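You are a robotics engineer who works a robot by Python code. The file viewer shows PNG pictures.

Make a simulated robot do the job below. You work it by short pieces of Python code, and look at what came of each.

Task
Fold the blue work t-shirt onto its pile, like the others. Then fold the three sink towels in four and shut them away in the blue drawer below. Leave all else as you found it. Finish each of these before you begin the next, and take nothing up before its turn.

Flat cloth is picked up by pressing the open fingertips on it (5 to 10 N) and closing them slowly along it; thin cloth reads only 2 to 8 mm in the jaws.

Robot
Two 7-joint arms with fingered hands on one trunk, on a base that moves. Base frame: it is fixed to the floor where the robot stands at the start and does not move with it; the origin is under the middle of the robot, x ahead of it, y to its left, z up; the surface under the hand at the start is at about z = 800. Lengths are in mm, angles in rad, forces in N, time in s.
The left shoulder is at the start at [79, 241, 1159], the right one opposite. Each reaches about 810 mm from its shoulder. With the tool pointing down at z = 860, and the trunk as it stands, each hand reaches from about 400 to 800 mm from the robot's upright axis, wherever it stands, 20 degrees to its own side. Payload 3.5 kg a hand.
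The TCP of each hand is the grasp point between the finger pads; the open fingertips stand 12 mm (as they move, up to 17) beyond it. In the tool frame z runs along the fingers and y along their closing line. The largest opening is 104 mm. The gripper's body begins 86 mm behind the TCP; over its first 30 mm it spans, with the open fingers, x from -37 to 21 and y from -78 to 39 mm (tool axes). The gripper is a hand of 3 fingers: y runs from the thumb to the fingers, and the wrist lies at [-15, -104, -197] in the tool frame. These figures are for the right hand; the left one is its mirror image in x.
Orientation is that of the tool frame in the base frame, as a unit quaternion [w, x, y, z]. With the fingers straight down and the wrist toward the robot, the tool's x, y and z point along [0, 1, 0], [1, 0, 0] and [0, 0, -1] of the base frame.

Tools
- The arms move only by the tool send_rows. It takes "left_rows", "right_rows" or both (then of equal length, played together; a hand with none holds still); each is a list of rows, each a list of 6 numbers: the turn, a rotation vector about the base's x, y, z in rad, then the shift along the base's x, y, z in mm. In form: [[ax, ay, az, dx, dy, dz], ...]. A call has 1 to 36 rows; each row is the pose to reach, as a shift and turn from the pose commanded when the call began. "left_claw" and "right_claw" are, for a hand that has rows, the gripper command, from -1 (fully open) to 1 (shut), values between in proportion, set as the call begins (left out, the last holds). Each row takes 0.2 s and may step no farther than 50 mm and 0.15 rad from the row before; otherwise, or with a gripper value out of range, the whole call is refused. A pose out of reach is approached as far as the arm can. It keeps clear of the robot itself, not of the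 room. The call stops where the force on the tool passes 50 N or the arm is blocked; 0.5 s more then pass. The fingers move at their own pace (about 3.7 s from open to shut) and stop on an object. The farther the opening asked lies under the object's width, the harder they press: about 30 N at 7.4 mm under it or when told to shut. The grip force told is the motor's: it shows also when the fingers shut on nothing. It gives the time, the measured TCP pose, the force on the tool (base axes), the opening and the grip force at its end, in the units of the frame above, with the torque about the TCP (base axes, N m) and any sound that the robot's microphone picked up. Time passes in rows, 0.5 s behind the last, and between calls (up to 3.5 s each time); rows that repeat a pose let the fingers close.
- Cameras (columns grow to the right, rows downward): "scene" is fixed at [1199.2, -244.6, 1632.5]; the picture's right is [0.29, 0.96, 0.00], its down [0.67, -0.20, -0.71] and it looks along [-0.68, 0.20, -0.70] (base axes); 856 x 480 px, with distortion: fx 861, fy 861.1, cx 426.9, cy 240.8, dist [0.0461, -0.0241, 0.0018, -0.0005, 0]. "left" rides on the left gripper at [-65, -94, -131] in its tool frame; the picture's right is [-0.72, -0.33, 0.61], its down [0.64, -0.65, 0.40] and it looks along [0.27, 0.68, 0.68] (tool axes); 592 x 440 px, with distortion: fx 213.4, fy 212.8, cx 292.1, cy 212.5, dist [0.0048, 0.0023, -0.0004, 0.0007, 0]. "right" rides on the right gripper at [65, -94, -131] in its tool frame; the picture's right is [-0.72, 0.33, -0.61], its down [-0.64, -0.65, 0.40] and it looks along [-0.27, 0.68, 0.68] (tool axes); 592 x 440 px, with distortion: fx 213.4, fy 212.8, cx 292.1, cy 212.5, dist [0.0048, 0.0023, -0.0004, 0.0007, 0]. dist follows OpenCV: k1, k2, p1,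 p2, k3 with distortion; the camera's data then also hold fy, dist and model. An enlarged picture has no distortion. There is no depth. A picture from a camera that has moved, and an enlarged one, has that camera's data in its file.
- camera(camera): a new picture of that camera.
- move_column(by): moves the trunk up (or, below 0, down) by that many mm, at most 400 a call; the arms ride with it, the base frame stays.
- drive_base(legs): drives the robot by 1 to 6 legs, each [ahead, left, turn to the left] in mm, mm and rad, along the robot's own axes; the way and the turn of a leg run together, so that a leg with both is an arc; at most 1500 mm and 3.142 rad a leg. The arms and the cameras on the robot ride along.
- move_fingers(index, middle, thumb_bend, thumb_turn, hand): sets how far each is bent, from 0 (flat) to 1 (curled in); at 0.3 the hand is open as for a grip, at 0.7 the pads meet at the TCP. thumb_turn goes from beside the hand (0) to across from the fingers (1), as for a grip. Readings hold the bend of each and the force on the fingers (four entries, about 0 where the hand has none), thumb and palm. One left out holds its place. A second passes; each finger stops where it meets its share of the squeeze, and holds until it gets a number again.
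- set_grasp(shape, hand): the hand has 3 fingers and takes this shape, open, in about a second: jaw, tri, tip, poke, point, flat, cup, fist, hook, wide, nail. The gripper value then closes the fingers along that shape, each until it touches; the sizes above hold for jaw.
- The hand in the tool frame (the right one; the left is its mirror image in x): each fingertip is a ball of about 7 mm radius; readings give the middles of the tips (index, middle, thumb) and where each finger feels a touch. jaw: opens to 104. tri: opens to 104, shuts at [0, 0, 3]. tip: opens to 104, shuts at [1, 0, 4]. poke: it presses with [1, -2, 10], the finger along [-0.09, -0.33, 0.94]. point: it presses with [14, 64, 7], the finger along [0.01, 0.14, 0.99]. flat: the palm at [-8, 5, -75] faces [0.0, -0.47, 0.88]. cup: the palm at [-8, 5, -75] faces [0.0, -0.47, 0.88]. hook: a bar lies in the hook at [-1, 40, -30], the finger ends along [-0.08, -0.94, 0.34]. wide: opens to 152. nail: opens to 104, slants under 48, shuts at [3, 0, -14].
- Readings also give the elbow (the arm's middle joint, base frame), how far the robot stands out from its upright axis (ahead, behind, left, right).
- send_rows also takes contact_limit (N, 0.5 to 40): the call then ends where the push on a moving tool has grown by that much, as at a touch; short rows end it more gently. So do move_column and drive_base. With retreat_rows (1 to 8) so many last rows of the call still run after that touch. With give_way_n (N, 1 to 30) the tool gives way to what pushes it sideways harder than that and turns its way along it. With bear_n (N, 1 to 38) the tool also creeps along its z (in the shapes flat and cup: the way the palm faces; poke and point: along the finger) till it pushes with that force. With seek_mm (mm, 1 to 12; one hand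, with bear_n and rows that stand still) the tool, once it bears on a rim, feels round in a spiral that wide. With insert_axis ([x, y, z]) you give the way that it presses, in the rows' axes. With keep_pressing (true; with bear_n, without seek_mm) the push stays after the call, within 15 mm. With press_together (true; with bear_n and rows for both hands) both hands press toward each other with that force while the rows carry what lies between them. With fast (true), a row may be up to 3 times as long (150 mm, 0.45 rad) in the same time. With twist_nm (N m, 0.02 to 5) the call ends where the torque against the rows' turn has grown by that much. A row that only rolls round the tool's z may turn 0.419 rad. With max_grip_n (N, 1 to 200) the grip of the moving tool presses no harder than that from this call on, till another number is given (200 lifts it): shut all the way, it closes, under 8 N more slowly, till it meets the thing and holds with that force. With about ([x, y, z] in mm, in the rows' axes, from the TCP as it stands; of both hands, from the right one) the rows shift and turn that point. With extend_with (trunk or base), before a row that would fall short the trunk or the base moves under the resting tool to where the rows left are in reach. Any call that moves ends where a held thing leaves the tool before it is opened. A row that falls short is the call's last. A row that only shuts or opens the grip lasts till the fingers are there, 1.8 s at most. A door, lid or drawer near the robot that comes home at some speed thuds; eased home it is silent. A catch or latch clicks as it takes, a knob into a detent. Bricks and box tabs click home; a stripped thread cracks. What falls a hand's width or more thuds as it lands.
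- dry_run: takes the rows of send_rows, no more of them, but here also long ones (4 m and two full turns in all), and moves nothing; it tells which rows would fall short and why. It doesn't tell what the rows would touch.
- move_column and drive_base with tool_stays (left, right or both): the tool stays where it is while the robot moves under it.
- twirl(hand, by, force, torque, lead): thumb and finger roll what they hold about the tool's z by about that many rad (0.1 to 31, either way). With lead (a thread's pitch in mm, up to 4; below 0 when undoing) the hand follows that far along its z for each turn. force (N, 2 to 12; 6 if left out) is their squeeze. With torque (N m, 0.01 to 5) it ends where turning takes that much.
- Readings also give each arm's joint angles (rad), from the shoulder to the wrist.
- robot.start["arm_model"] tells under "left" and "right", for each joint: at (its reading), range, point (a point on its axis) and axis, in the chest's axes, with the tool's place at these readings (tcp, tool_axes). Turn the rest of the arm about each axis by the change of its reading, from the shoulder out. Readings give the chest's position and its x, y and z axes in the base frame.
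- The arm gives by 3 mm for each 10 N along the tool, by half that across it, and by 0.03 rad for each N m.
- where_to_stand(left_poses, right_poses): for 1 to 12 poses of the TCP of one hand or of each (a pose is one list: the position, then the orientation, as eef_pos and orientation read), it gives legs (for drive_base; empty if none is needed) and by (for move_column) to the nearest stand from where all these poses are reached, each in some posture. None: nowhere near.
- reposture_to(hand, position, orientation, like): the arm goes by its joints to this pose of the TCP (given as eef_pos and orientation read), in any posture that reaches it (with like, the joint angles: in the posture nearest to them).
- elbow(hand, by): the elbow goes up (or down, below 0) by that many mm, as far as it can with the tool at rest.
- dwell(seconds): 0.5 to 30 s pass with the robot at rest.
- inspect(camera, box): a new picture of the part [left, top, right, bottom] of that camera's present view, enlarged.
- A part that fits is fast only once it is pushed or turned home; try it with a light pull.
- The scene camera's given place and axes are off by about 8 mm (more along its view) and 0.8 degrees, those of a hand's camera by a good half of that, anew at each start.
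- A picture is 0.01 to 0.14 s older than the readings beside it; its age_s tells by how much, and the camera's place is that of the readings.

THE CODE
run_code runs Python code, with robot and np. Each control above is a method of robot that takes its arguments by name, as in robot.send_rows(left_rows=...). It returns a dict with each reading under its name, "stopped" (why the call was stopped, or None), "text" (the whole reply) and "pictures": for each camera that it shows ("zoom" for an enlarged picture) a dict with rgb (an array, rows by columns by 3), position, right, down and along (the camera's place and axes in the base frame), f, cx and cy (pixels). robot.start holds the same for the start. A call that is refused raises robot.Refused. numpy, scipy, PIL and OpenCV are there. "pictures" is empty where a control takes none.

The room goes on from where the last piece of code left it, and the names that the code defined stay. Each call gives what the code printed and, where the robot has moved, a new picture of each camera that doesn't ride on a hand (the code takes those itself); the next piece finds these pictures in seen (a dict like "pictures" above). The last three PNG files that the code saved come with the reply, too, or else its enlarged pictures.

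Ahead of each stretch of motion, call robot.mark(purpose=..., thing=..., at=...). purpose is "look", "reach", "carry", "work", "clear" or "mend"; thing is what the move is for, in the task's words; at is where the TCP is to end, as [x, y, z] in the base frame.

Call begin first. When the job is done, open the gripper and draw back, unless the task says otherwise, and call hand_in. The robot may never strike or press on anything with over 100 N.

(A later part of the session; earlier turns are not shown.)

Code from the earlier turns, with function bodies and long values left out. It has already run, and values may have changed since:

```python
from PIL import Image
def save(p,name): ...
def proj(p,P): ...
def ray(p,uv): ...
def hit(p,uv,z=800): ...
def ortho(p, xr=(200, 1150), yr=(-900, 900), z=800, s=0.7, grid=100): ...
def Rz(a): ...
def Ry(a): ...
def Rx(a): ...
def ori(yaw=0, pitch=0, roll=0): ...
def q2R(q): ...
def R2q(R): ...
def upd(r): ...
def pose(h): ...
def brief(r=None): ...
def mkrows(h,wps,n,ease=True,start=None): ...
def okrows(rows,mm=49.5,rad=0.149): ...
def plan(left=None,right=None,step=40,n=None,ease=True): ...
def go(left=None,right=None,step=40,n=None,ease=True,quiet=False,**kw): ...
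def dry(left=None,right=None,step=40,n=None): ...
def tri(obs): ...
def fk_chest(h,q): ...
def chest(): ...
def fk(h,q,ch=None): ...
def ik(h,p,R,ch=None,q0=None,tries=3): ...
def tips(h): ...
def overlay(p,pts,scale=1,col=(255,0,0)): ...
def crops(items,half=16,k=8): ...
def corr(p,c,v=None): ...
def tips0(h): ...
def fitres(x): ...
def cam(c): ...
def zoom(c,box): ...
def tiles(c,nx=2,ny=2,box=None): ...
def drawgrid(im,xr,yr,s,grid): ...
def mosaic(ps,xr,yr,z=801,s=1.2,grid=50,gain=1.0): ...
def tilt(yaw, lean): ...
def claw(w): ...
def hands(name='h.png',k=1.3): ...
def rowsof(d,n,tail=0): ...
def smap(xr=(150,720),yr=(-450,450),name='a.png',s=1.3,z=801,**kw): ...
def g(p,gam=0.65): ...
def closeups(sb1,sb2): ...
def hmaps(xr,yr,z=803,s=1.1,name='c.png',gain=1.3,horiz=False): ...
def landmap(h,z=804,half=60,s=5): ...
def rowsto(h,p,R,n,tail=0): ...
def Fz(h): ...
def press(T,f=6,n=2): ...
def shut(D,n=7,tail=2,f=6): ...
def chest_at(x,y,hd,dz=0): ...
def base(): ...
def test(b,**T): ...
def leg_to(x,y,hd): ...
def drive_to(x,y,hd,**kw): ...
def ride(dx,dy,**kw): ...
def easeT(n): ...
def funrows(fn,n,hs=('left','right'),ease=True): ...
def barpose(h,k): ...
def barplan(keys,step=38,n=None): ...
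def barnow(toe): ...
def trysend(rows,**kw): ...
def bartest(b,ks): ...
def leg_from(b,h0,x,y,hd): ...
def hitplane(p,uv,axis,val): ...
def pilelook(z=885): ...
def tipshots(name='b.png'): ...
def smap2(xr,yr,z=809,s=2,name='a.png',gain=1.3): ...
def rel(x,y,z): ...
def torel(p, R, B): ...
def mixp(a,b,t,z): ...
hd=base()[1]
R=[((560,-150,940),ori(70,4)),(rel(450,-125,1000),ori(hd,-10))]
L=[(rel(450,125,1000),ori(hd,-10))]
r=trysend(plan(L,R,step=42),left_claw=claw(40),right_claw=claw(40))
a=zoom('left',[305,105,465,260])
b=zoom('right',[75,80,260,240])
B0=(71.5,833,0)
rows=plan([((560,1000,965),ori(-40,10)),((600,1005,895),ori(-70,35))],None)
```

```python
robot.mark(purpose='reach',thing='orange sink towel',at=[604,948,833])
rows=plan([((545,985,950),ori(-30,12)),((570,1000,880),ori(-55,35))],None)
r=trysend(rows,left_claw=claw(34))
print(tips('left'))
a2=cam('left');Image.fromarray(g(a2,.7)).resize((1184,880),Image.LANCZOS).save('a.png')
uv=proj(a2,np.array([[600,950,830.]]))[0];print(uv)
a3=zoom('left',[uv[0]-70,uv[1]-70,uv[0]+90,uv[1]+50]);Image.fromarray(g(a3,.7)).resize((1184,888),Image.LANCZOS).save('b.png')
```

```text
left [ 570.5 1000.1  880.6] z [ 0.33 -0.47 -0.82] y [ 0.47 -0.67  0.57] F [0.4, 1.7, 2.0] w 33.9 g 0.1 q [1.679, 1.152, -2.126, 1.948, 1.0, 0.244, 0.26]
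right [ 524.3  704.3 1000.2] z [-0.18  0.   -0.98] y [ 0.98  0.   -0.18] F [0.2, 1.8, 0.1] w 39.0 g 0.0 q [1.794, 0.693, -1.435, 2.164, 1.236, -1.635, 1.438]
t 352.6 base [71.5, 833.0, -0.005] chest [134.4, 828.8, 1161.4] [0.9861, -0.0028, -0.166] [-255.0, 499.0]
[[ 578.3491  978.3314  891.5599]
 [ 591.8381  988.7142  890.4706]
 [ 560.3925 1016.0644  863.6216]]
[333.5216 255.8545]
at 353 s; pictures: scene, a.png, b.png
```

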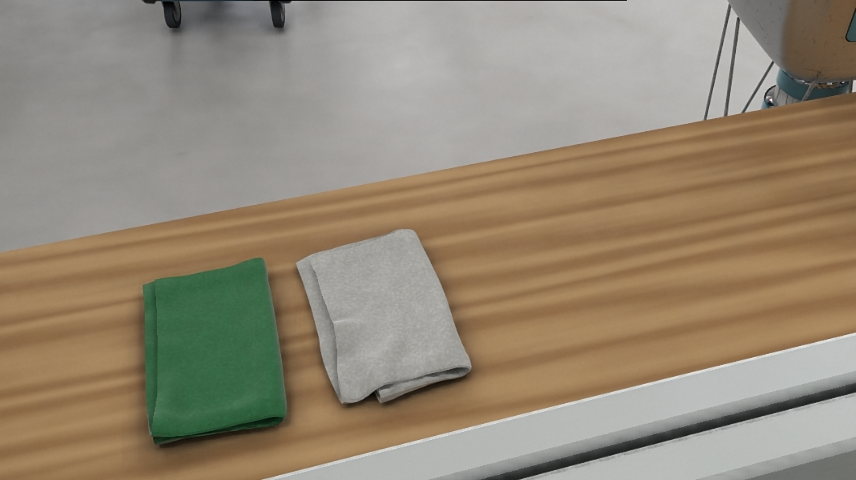

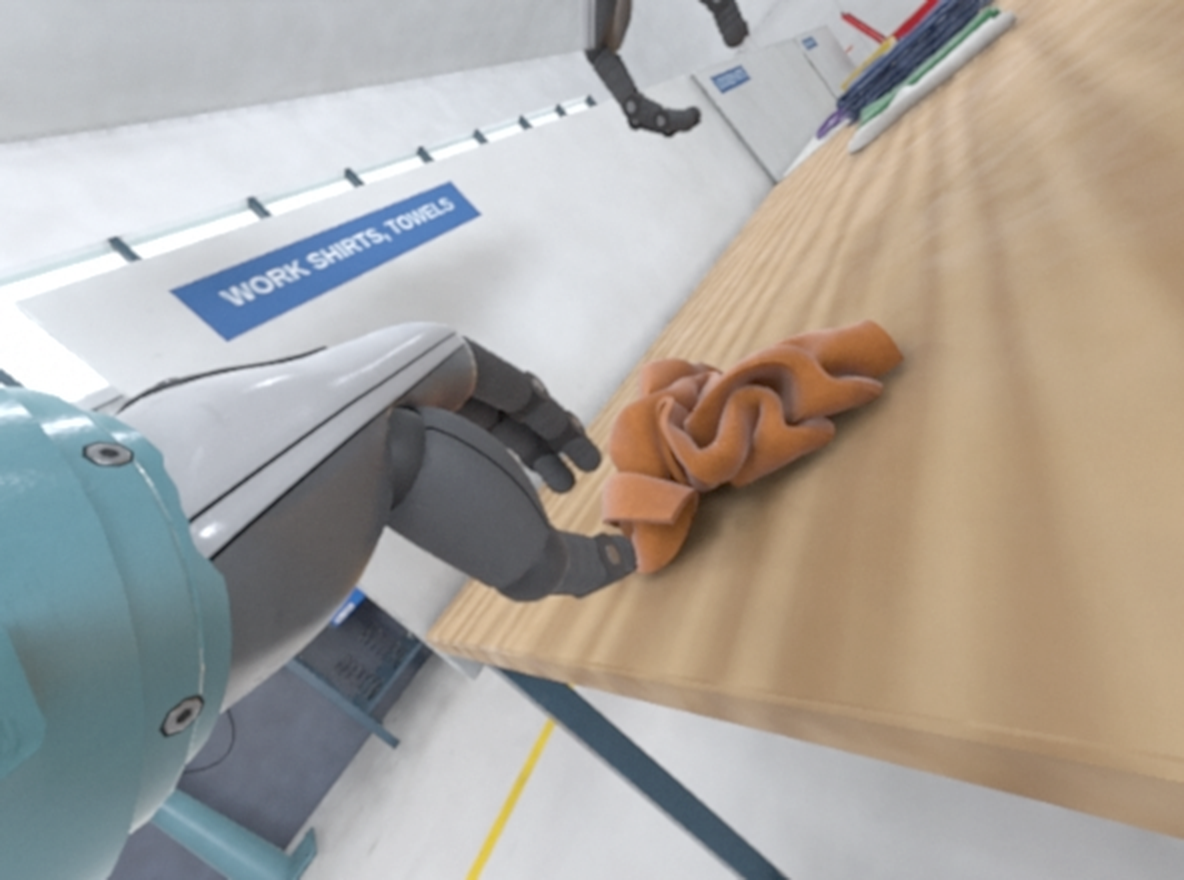

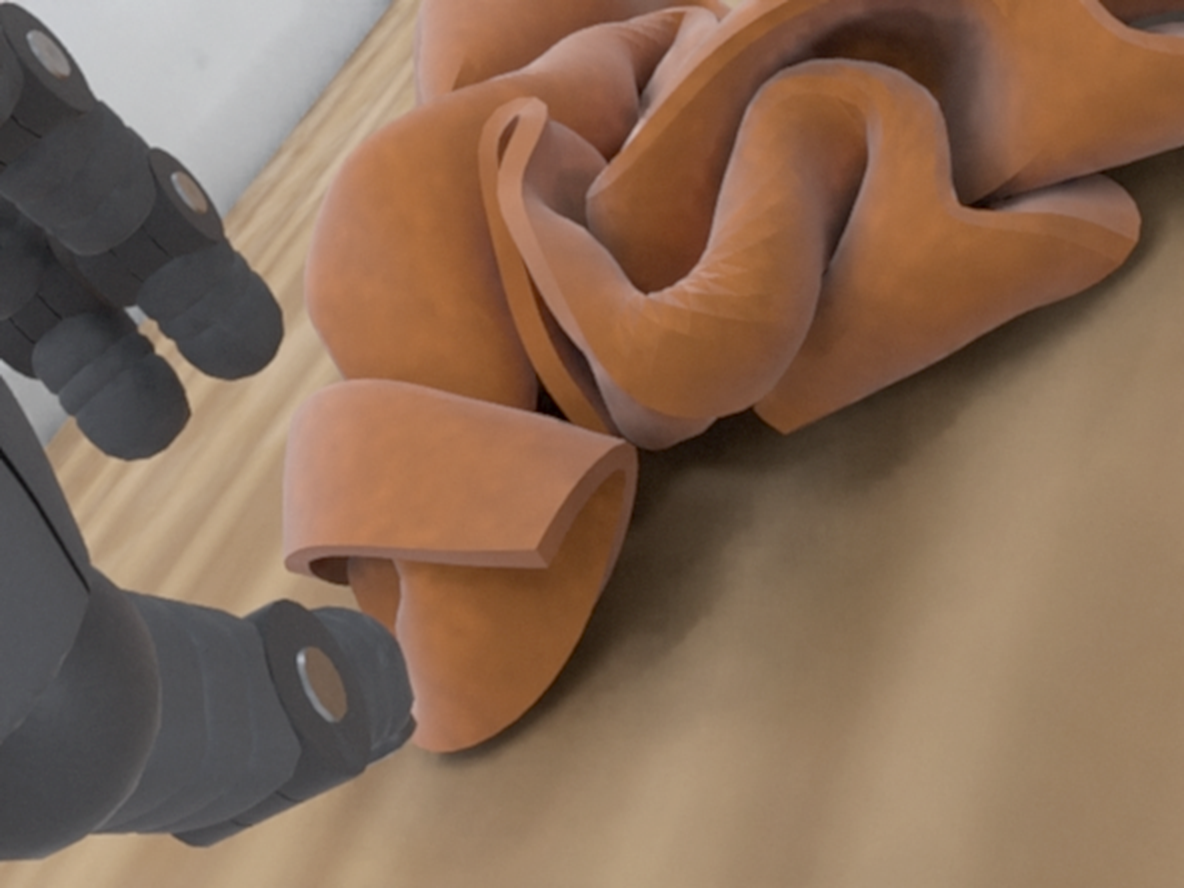

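```python
print('corner',tri([(a,(291/2,734/2)),(b,(183/2,167/2)),(a3,(541/2,550/2))]))
def epi(p1,uv1,p2,zs):
    return [(z,np.round(proj(p2,np.array([hit(p1,uv1,z)]))[0]*2),np.round(hit(p1,uv1,z))) for z in zs]
for uv in [(245,668),(200,600),(350,697)]:
    print(uv,*epi(a,(uv[0]/2,uv[1]/2),a3,[820,830,840,850,860]),sep='\n   ')
print('C4?',hit(a3,(785/2,432/2),803),hit(a3,(440/2,750/2),803))
```

```text
corner (array([594.4031, 955.7226, 828.8557]), [array([-0.4, -1.9]), array([-2.8,  0.7]), array([-0.2,  0.7])])
(245, 668)
   (820, array([446., 633.]), array([623., 958., 820.]))
   (830, array([430., 576.]), array([618., 956., 830.]))
   (840, array([413., 516.]), array([613., 954., 840.]))
   (850, array([396., 455.]), array([608., 952., 850.]))
   (860, array([378., 391.]), array([603., 950., 860.]))
(200, 600)
   (820, array([339., 654.]), array([652., 958., 820.]))
   (830, array([326., 601.]), array([646., 955., 830.]))
   (840, array([312., 546.]), array([640., 953., 840.]))
   (850, array([298., 489.]), array([634., 951., 850.]))
   (860, array([283., 430.]), array([628., 949., 860.]))
(350, 697)
   (820, array([618., 502.]), array([595., 938., 820.]))
   (830, array([599., 444.]), array([590., 936., 830.]))
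   (840, array([580., 384.]), array([586., 935., 840.]))
   (850, array([559., 322.]), array([582., 933., 850.]))
   (860, array([538., 259.]), array([578., 932., 860.]))
C4? [585.3399 909.5418 803.    ] [637.7401 965.878  803.    ]
at 353 s; pictures: none, as the robot has not moved
```

```python
G=np.array([608,944,832.]);f=np.array([np.cos(np.radians(-55)),np.sin(np.radians(-55)),0])
rows=plan([(G-f*48+[0,0,8],ori(-55,44)),(G-f*25,ori(-55,45)),(G,ori(-55,45))],None,n=8)
r=trysend(rows,left_claw=claw(26))
print(tips('left'))
a3=zoom('left',[230,180,400,310]);Image.fromarray(g(a3,.7)).resize((1184,888),Image.LANCZOS).save('b.png')
b3=zoom('right',[75,60,200,160]);Image.fromarray(g(b3,.7)).save('a.png')
```

```text
left [608.3 944.3 831.1] z [ 0.4  -0.58 -0.71] y [ 0.41 -0.58  0.7 ] F [0.1, 2.5, 1.3] w 23.4 g 0.1 q [1.346, 0.895, -1.934, 1.653, 1.136, 0.483, 0.065]
right [ 524.2  704.2 1000.2] z [-0.18  0.   -0.98] y [ 0.98 -0.   -0.18] F [0.1, 1.7, 0.2] w 39.0 g 0.2 q [1.794, 0.693, -1.435, 2.164, 1.236, -1.634, 1.438]
t 355.1 base [71.5, 833.0, -0.005] chest [134.3, 828.7, 1161.4] [0.9861, -0.0029, -0.1659] [-255.0, 499.0]
[[613.4038 926.7419 842.9517]
 [627.7959 937.21   841.9886]
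 [600.8552 955.3951 814.3198]]
at 355 s; pictures: scene, b.png, a.png
```

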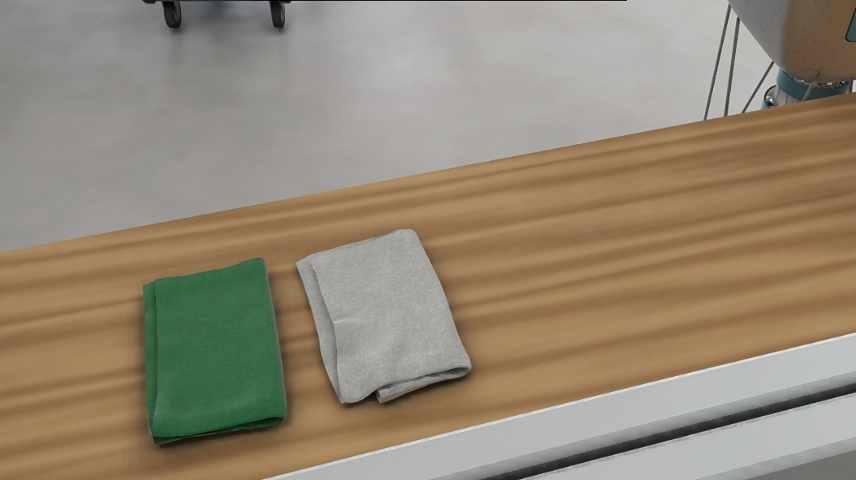

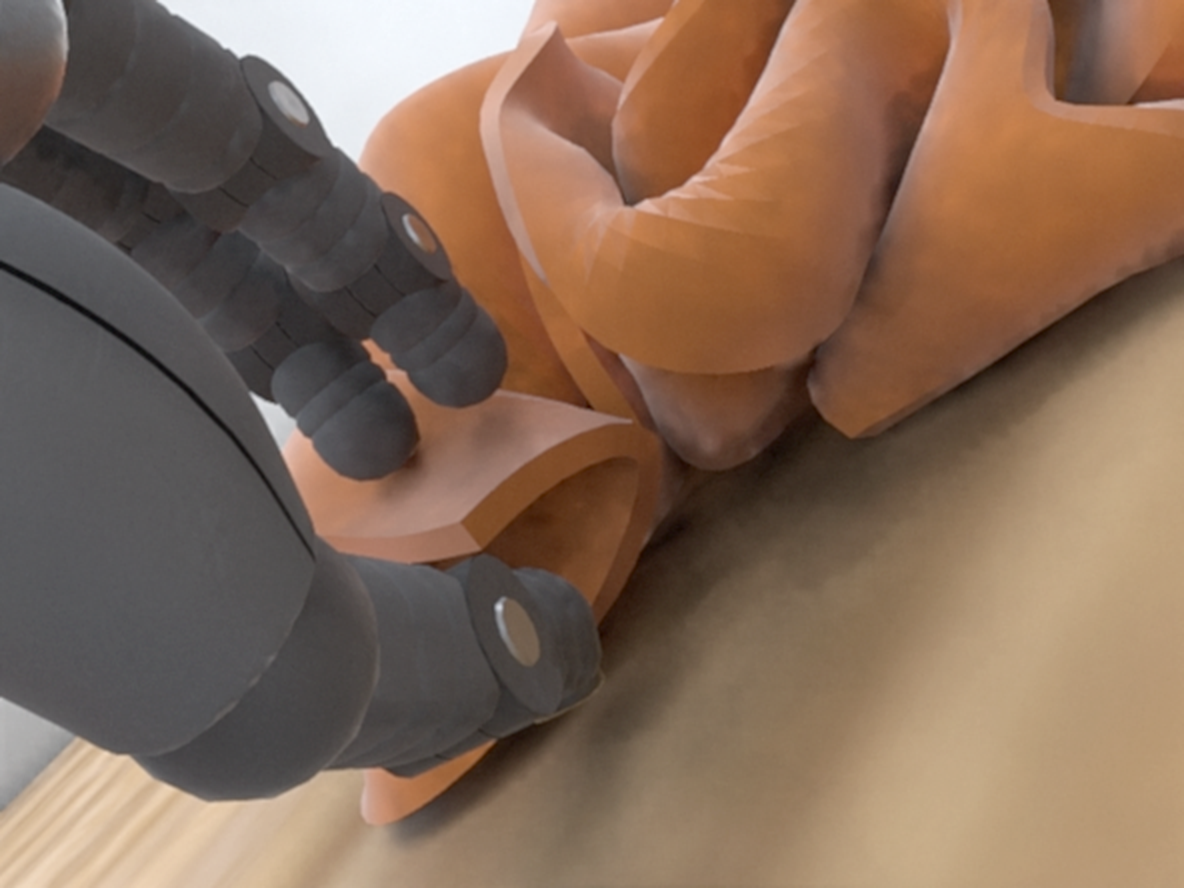

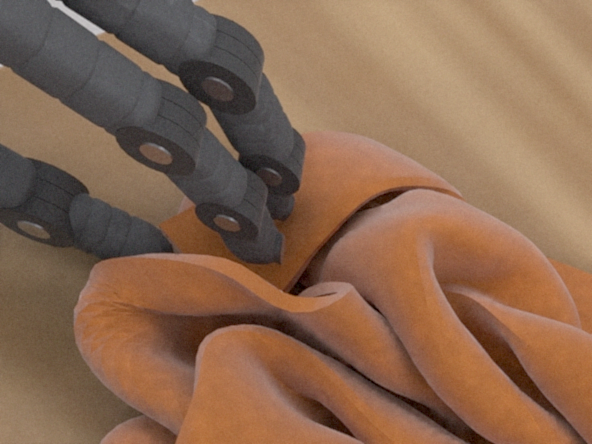

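```python
shut({'left':f*3+[0,0,2]},n=4,tail=2,f=None)
a3=zoom('left',[230,180,400,310]);Image.fromarray(g(a3,.7)).resize((1184,888),Image.LANCZOS).save('b.png')
```

```text
left [609.7 941.8 833.4] z [ 0.4  -0.58 -0.71] y [ 0.41 -0.58  0.71] F [0.0, 2.1, 1.7] w 0.0 g 30.2 q [1.347, 0.892, -1.927, 1.656, 1.143, 0.475, 0.061]
right [ 524.2  704.2 1000.2] z [-0.18  0.   -0.98] y [ 0.98 -0.   -0.18] F [0.6, 1.7, 0.2] w 39.0 g 0.1 q [1.794, 0.693, -1.435, 2.164, 1.236, -1.634, 1.438]
t 357.9 base [71.5, 833.0, -0.005] chest [134.3, 828.7, 1161.4] [0.9861, -0.0028, -0.1659] [-255.0, 499.0]
at 358 s; pictures: scene, b.png
```

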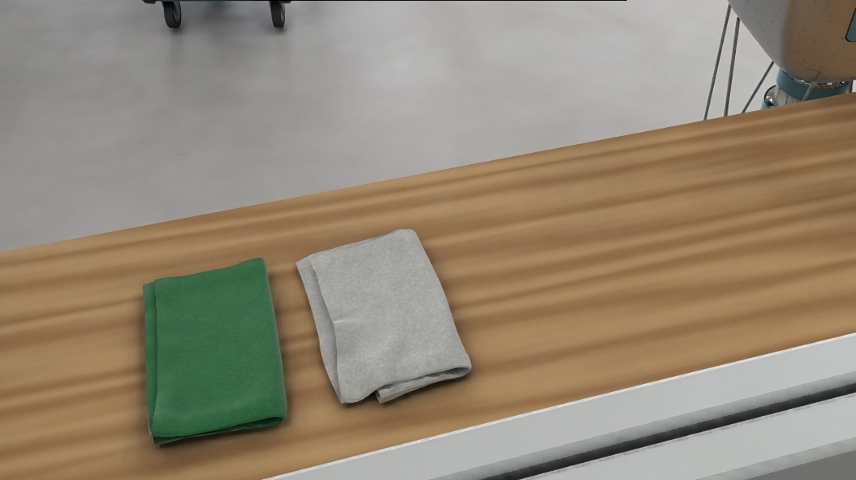

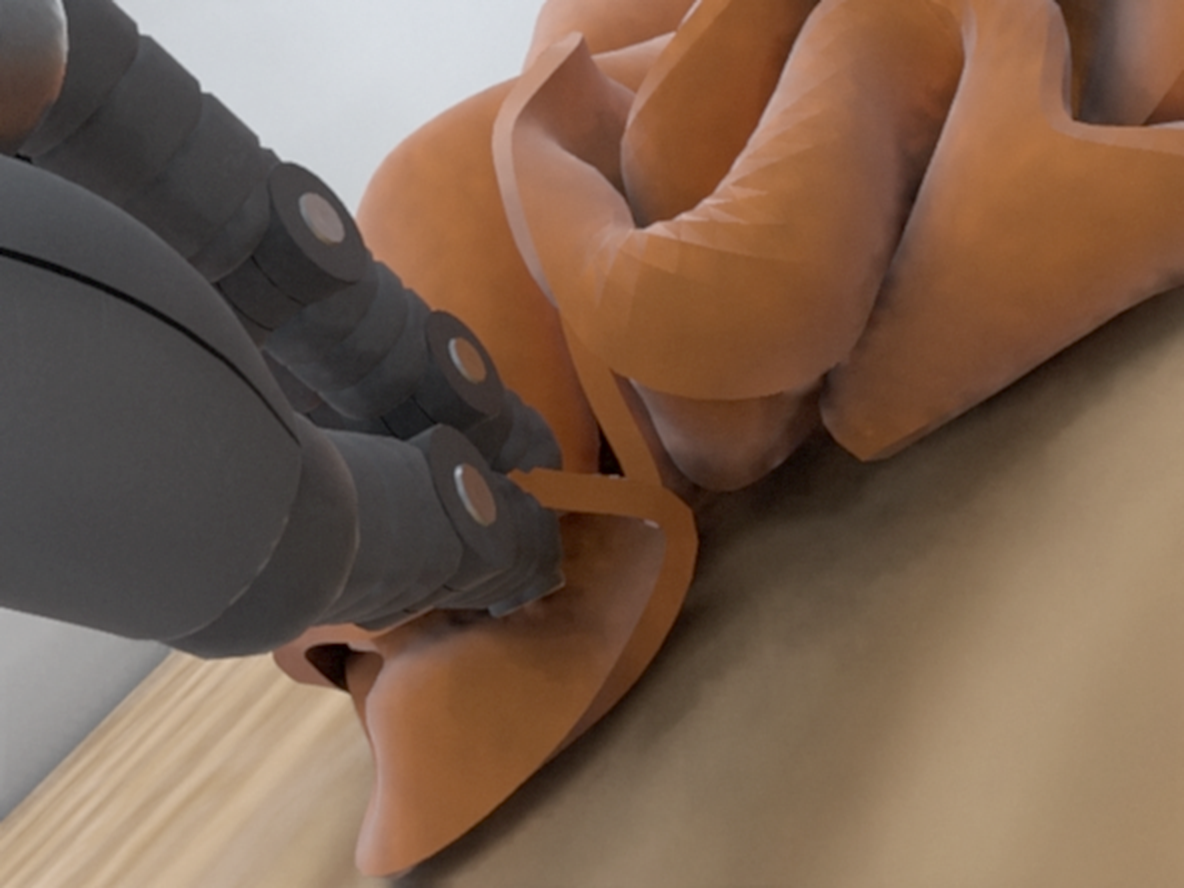

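```python
robot.mark(purpose='work',thing='orange sink towel',at=[600,900,1395])
L=[((615,935,900),ori(-52,42)),((620,915,1100),ori(-35,38)),((600,900,1395),ori(-15,40))]
R=[((500,690,1050),ori(15,10)),((480,680,1110),ori(35,35))]
rows=plan(L,R,step=36)
r=trysend(rows,right_claw=claw(50))
a,b=hands();Image.fromarray(g(b,.75)).resize((1184,880),Image.LANCZOS).save('a.png')
```

```text
right hand would fall short: row 8, 9, 10, 11, 12, 13, 14, 15, 16, 17 (row 8: joint 4 at its end (1 is at the shoulder); short by 5.0 mm and 0.035 rad; the last pose is in reach with the trunk moved by -150.0 mm; with extend_with the robot looks for a place from which the rows are in reach)
left fingertips at the last pose, as now bent (base frame): [[601.0, 893.0, 1393.0], [607.0, 905.0, 1394.0], [597.0, 899.0, 1387.0]]
right fingertips at the last pose, as now bent (base frame): [[496.0, 698.0, 1122.0], [506.0, 685.0, 1122.0], [463.0, 667.0, 1091.0]]
at 358 s; pictures: scene, h.png, a.png
```

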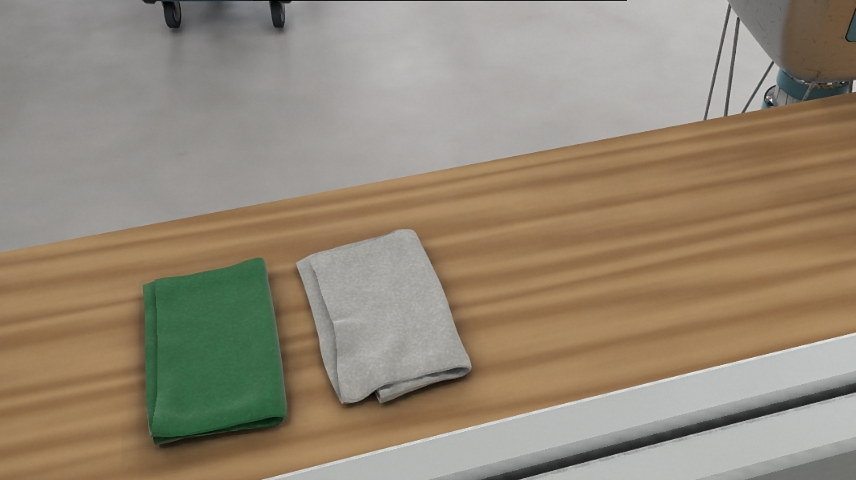

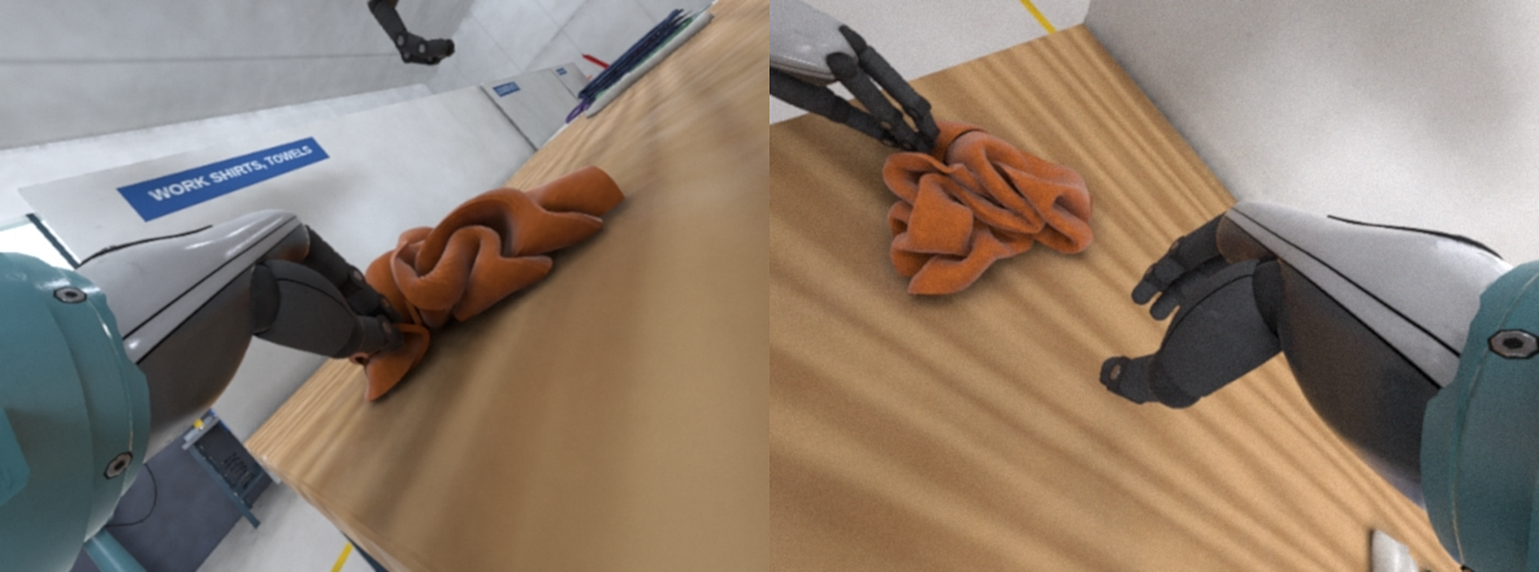

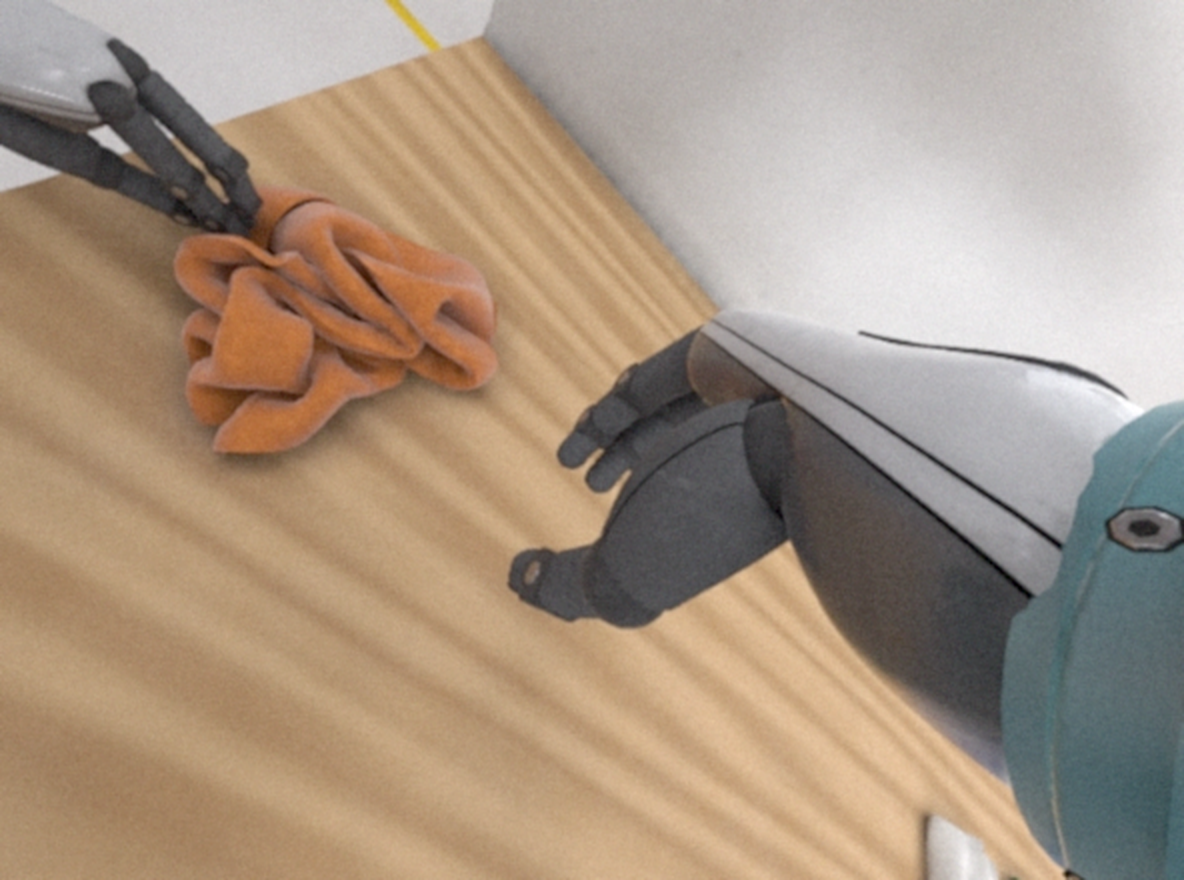

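```python
robot.mark(purpose='work',thing='orange sink towel',at=[640,900,1395])
L=[((615,935,900),ori(-52,42)),((630,915,1100),ori(-35,38)),((640,900,1395),ori(-15,40))]
R=[((560,695,1040),ori(25,8)),((590,700,1100),ori(55,30))]
rows=plan(L,R,step=36)
r=trysend(rows,right_claw=claw(50))
a,b=hands();Image.fromarray(g(b,.75)).resize((1184,880),Image.LANCZOS).save('a.png')
```

```text
left [ 639.8  899.8 1395.2] z [ 0.62 -0.16 -0.77] y [ 0.74 -0.2   0.64] F [-0.6, 1.1, -1.3] w 0.0 g 30.1 q [2.021, 0.311, -0.742, 1.609, 0.761, -1.618, 0.695]
right [ 590.2  700.  1099.9] z [ 0.29  0.41 -0.86] y [0.5  0.71 0.5 ] F [-0.9, 0.4, -1.8] w 48.0 g 0.0 q [1.646, 1.1, -1.253, 2.059, 1.639, -0.627, 0.007]
t 362.2 base [71.5, 833.0, -0.005] chest [134.3, 828.7, 1161.5] [0.9862, -0.0028, -0.1658] [-255.0, 499.0]
at 362 s; pictures: scene, h.png, a.png
```

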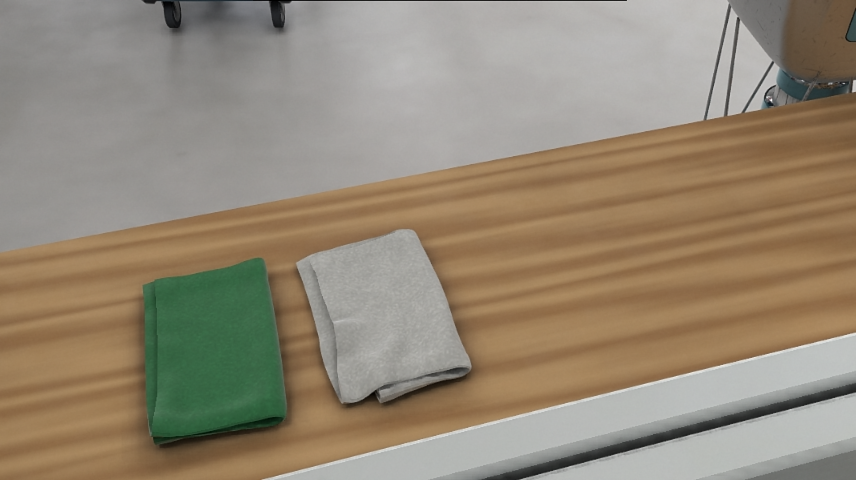

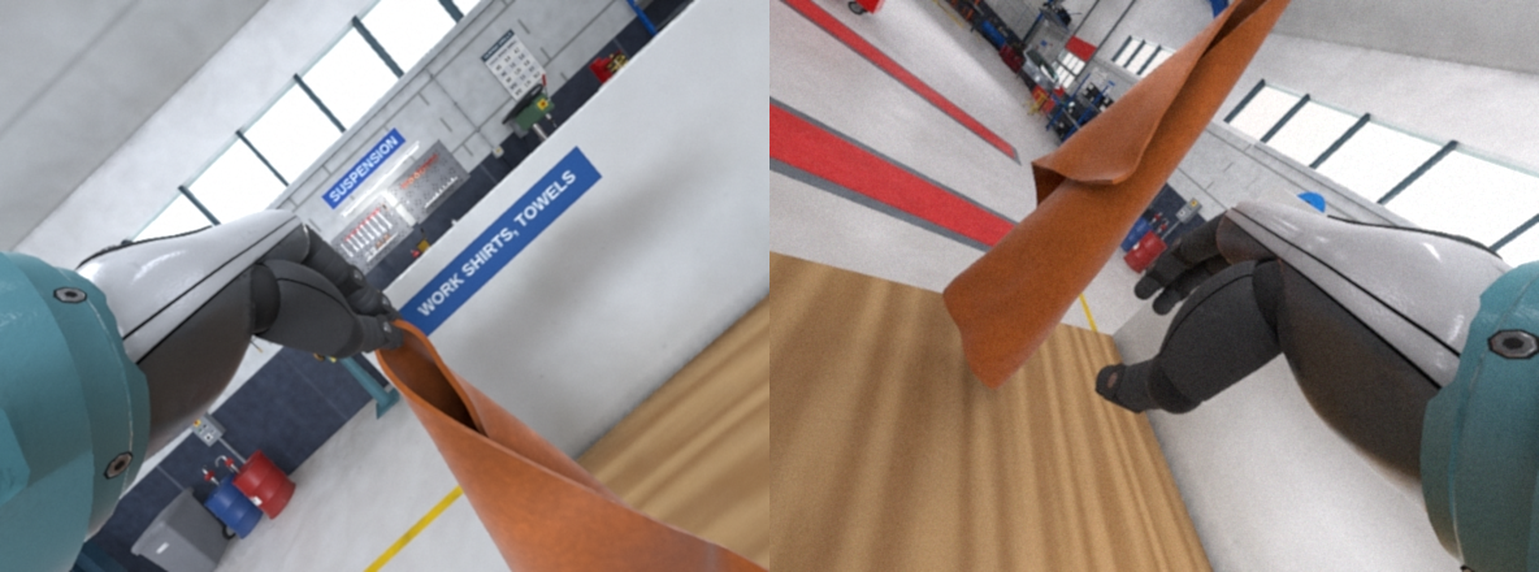

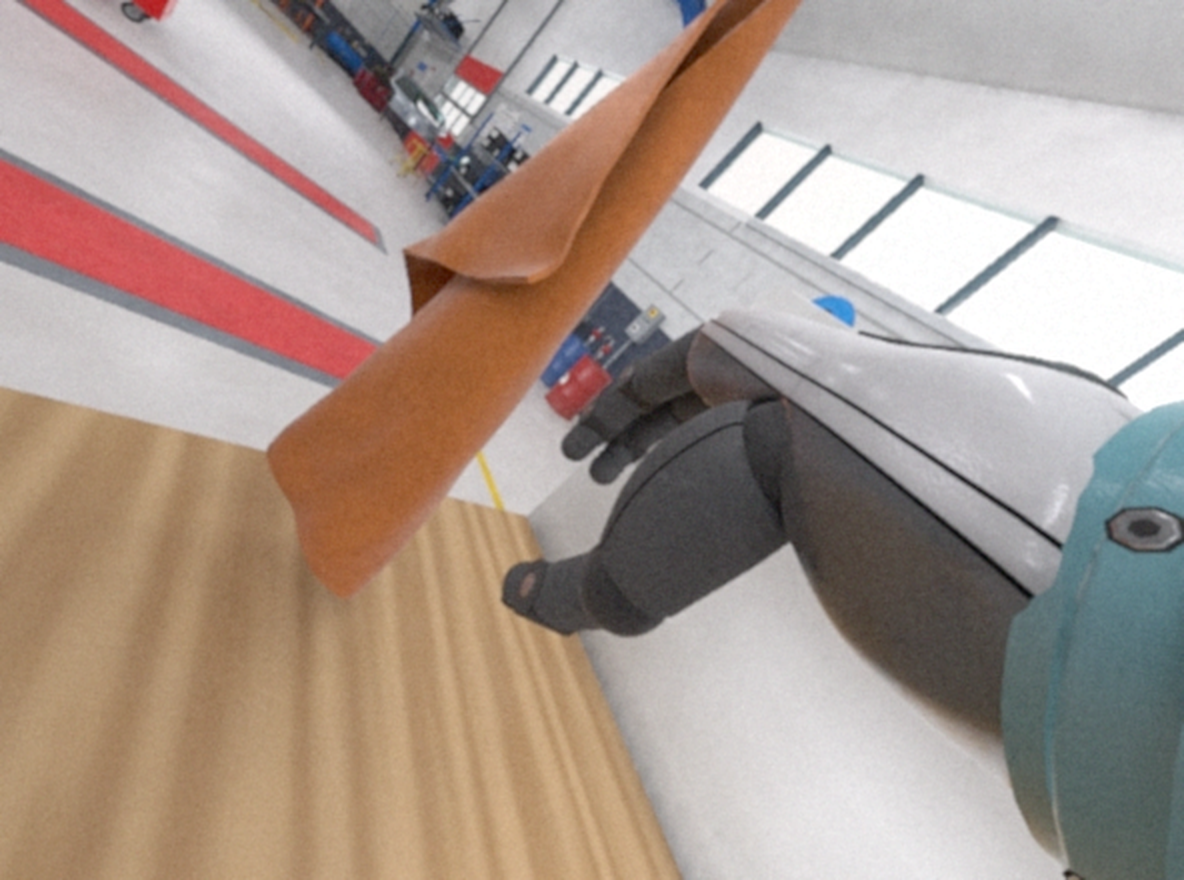

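```python
b=zoom('right',[170,60,350,195]);Image.fromarray(g(b,.7)).resize((1184,888),Image.LANCZOS).save('a.png')
a=zoom('left',[280,240,592,440]);Image.fromarray(g(a,.7)).resize((1184,888),Image.LANCZOS).save('b.png')
S=cam('scene')
for p in [(425,327,1110),(425,280,1110),(480,280,1110),(520,280,1110),(425,280,830)]:
    print(p,proj(S,np.array([p],float)))
print(b['position'])
```

```text
(425, 327, 1110) [[715.8358  19.1495]]
(425, 280, 1110) [[678.5704  25.6123]]
(480, 280, 1110) [[703.2443  50.7744]]
(520, 280, 1110) [[722.4999  70.3741]]
(425, 280, 830) [[636.7124 208.9362]]
[ 459.8985  621.8111 1168.7174]
at 367 s; pictures: a.png, b.png
```

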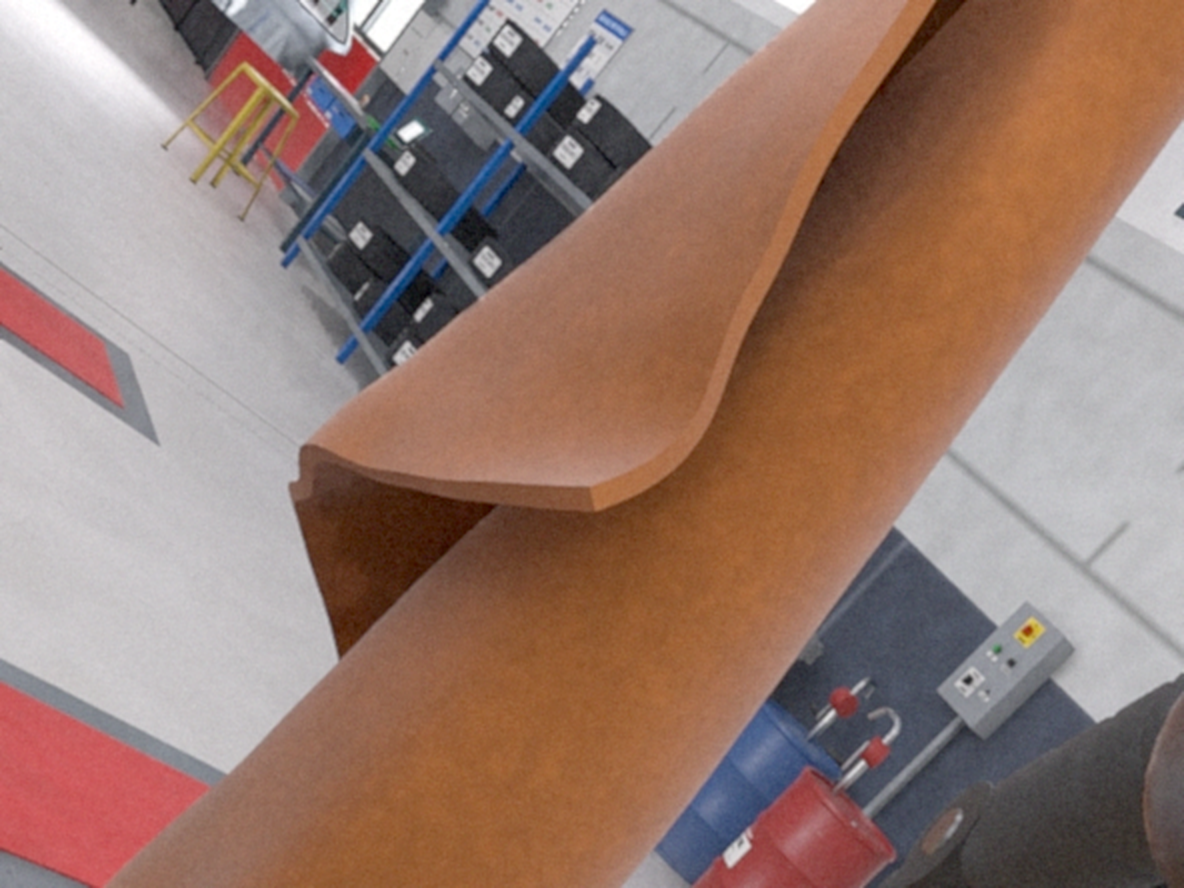

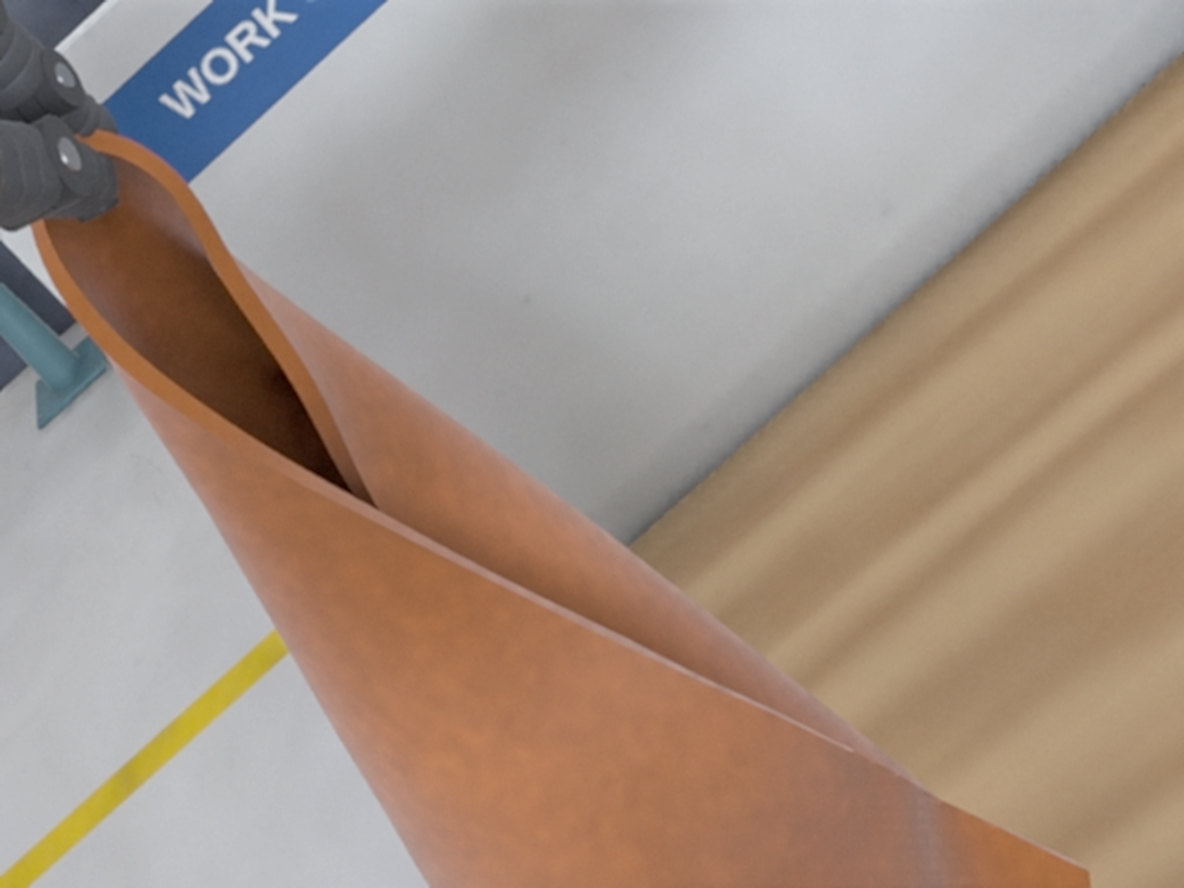

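```python
C,e=tri([(a,(1090/2,872/2)),(b,(592/2,488/2))]);print(C,e,np.linalg.norm(C-pose('left')[0]))
def epi2(p1,uv1,p2,ds):
    q=hitplane(p1,uv1,1,800.);o=np.array(p1['position']);d=(q-o)/(q[1]-o[1])
    return [(np.round(o+d*(y-o[1])),np.round(proj(p2,np.array([o+d*(y-o[1])]))[0]*2)) for y in ds]
for uv in [(700,412),(735,320),(830,130),(450,483),(312,445)]:
    print(uv,*epi2(b,(uv[0]/2,uv[1]/2),a,[830,845,860,875,890,905]),sep='\n   ')
print([ (j['range']) for j in robot.start['arm_model']['left']['joints']] if 'joints' in robot.start['arm_model']['left'] else robot.start['arm_model']['left'].keys())
```

```text
[ 606.7505  848.8809 1146.0541] [array([19.6, 29.4]), array([21.4,  6.9])] 256.4346233261185
(700, 412)
   (array([ 593.,  830., 1166.]), array([1253.,  883.]))
   (array([ 602.,  845., 1165.]), array([1118.,  880.]))
   (array([ 612.,  860., 1165.]), array([998., 878.]))
   (array([ 621.,  875., 1165.]), array([892., 875.]))
   (array([ 631.,  890., 1165.]), array([797., 873.]))
   (array([ 640.,  905., 1164.]), array([712., 872.]))
(735, 320)
   (array([ 587.,  830., 1179.]), array([1261.,  872.]))
   (array([ 596.,  845., 1180.]), array([1119.,  869.]))
   (array([ 605.,  860., 1181.]), array([993., 866.]))
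   (array([ 614.,  875., 1181.]), array([882., 863.]))
   (array([ 623.,  890., 1182.]), array([782., 861.]))
   (array([ 632.,  905., 1183.]), array([692., 859.]))
(830, 130)
   (array([ 578.,  830., 1207.]), array([1243.,  817.]))
   (array([ 587.,  845., 1210.]), array([1088.,  814.]))
   (array([ 595.,  860., 1212.]), array([952., 811.]))
   (array([ 604.,  875., 1215.]), array([830., 808.]))
   (array([ 612.,  890., 1218.]), array([722., 805.]))
   (array([ 621.,  905., 1221.]), array([624., 803.]))
(450, 483)
   (array([ 568.,  830., 1131.]), array([1630., 1215.]))
   (array([ 576.,  845., 1129.]), array([1472., 1213.]))
   (array([ 584.,  860., 1126.]), array([1334., 1212.]))
   (array([ 591.,  875., 1123.]), array([1210., 1211.]))
   (array([ 599.,  890., 1121.]), array([1099., 1210.]))
   (array([ 607.,  905., 1118.]), array([ 999., 1209.]))
(312, 445)
   (array([ 549.,  830., 1123.]), array([1966., 1490.]))
   (array([ 555.,  845., 1120.]), array([1783., 1490.]))
   (array([ 561.,  860., 1117.]), array([1620., 1491.]))
   (array([ 568.,  875., 1114.]), array([1476., 1491.]))
   (array([ 574.,  890., 1110.]), array([1346., 1491.]))
   (array([ 580.,  905., 1107.]), array([1228., 1491.]))
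dict_keys(['at', 'range', 'point', 'axis', 'slides', 'tcp', 'tool_axes'])
at 367 s; pictures: none, as the robot has not moved
```

```python
robot.mark(purpose='reach',thing='orange sink towel',at=[600,858,1155])
bA=zoom('right',[170,60,350,195]);Image.fromarray(g(bA,.7)).resize((1184,888),Image.LANCZOS).save('c.png')
Rg=ori(30,0,75);print(Rg.round(2))
rows=plan(None,[((620,735,1135),ori(42,18,35)),((642,778,1165),Rg)],step=36)
r=trysend(rows,right_claw=claw(36))
bB=cam('right');Image.fromarray(g(bB,.75)).resize((1184,880),Image.LANCZOS).save('a.png')
uv=proj(bB,np.array([[600,855,1150.]]))[0];print(uv)
bB=zoom('right',[uv[0]-90,uv[1]-70,uv[0]+90,uv[1]+65]);Image.fromarray(g(bB,.7)).resize((1184,888),Image.LANCZOS).save('b.png')
```

```text
[[-0.13  0.87 -0.48]
 [ 0.22  0.5   0.84]
 [ 0.97  0.   -0.26]]
left [ 640.   899.6 1394.7] z [ 0.62 -0.17 -0.77] y [ 0.74 -0.2   0.64] F [-0.6, 0.9, -0.6] w 0.0 g 29.6 q [2.018, 0.311, -0.742, 1.613, 0.759, -1.616, 0.696]
right [ 642.3  777.5 1165. ] z [-0.49  0.84 -0.25] y [0.86 0.5  0.01] F [-1.8, 1.2, 1.0] w 36.5 g 0.0 q [1.571, 0.628, -1.131, 1.281, 2.44, -0.97, 0.346]
t 371.1 base [71.5, 833.0, -0.005] chest [134.2, 828.7, 1161.9] [0.9862, -0.0029, -0.1654] [-255.0, 499.0]
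[228.6075 273.0475]
at 372 s; pictures: scene, c.png, a.png, b.png
```

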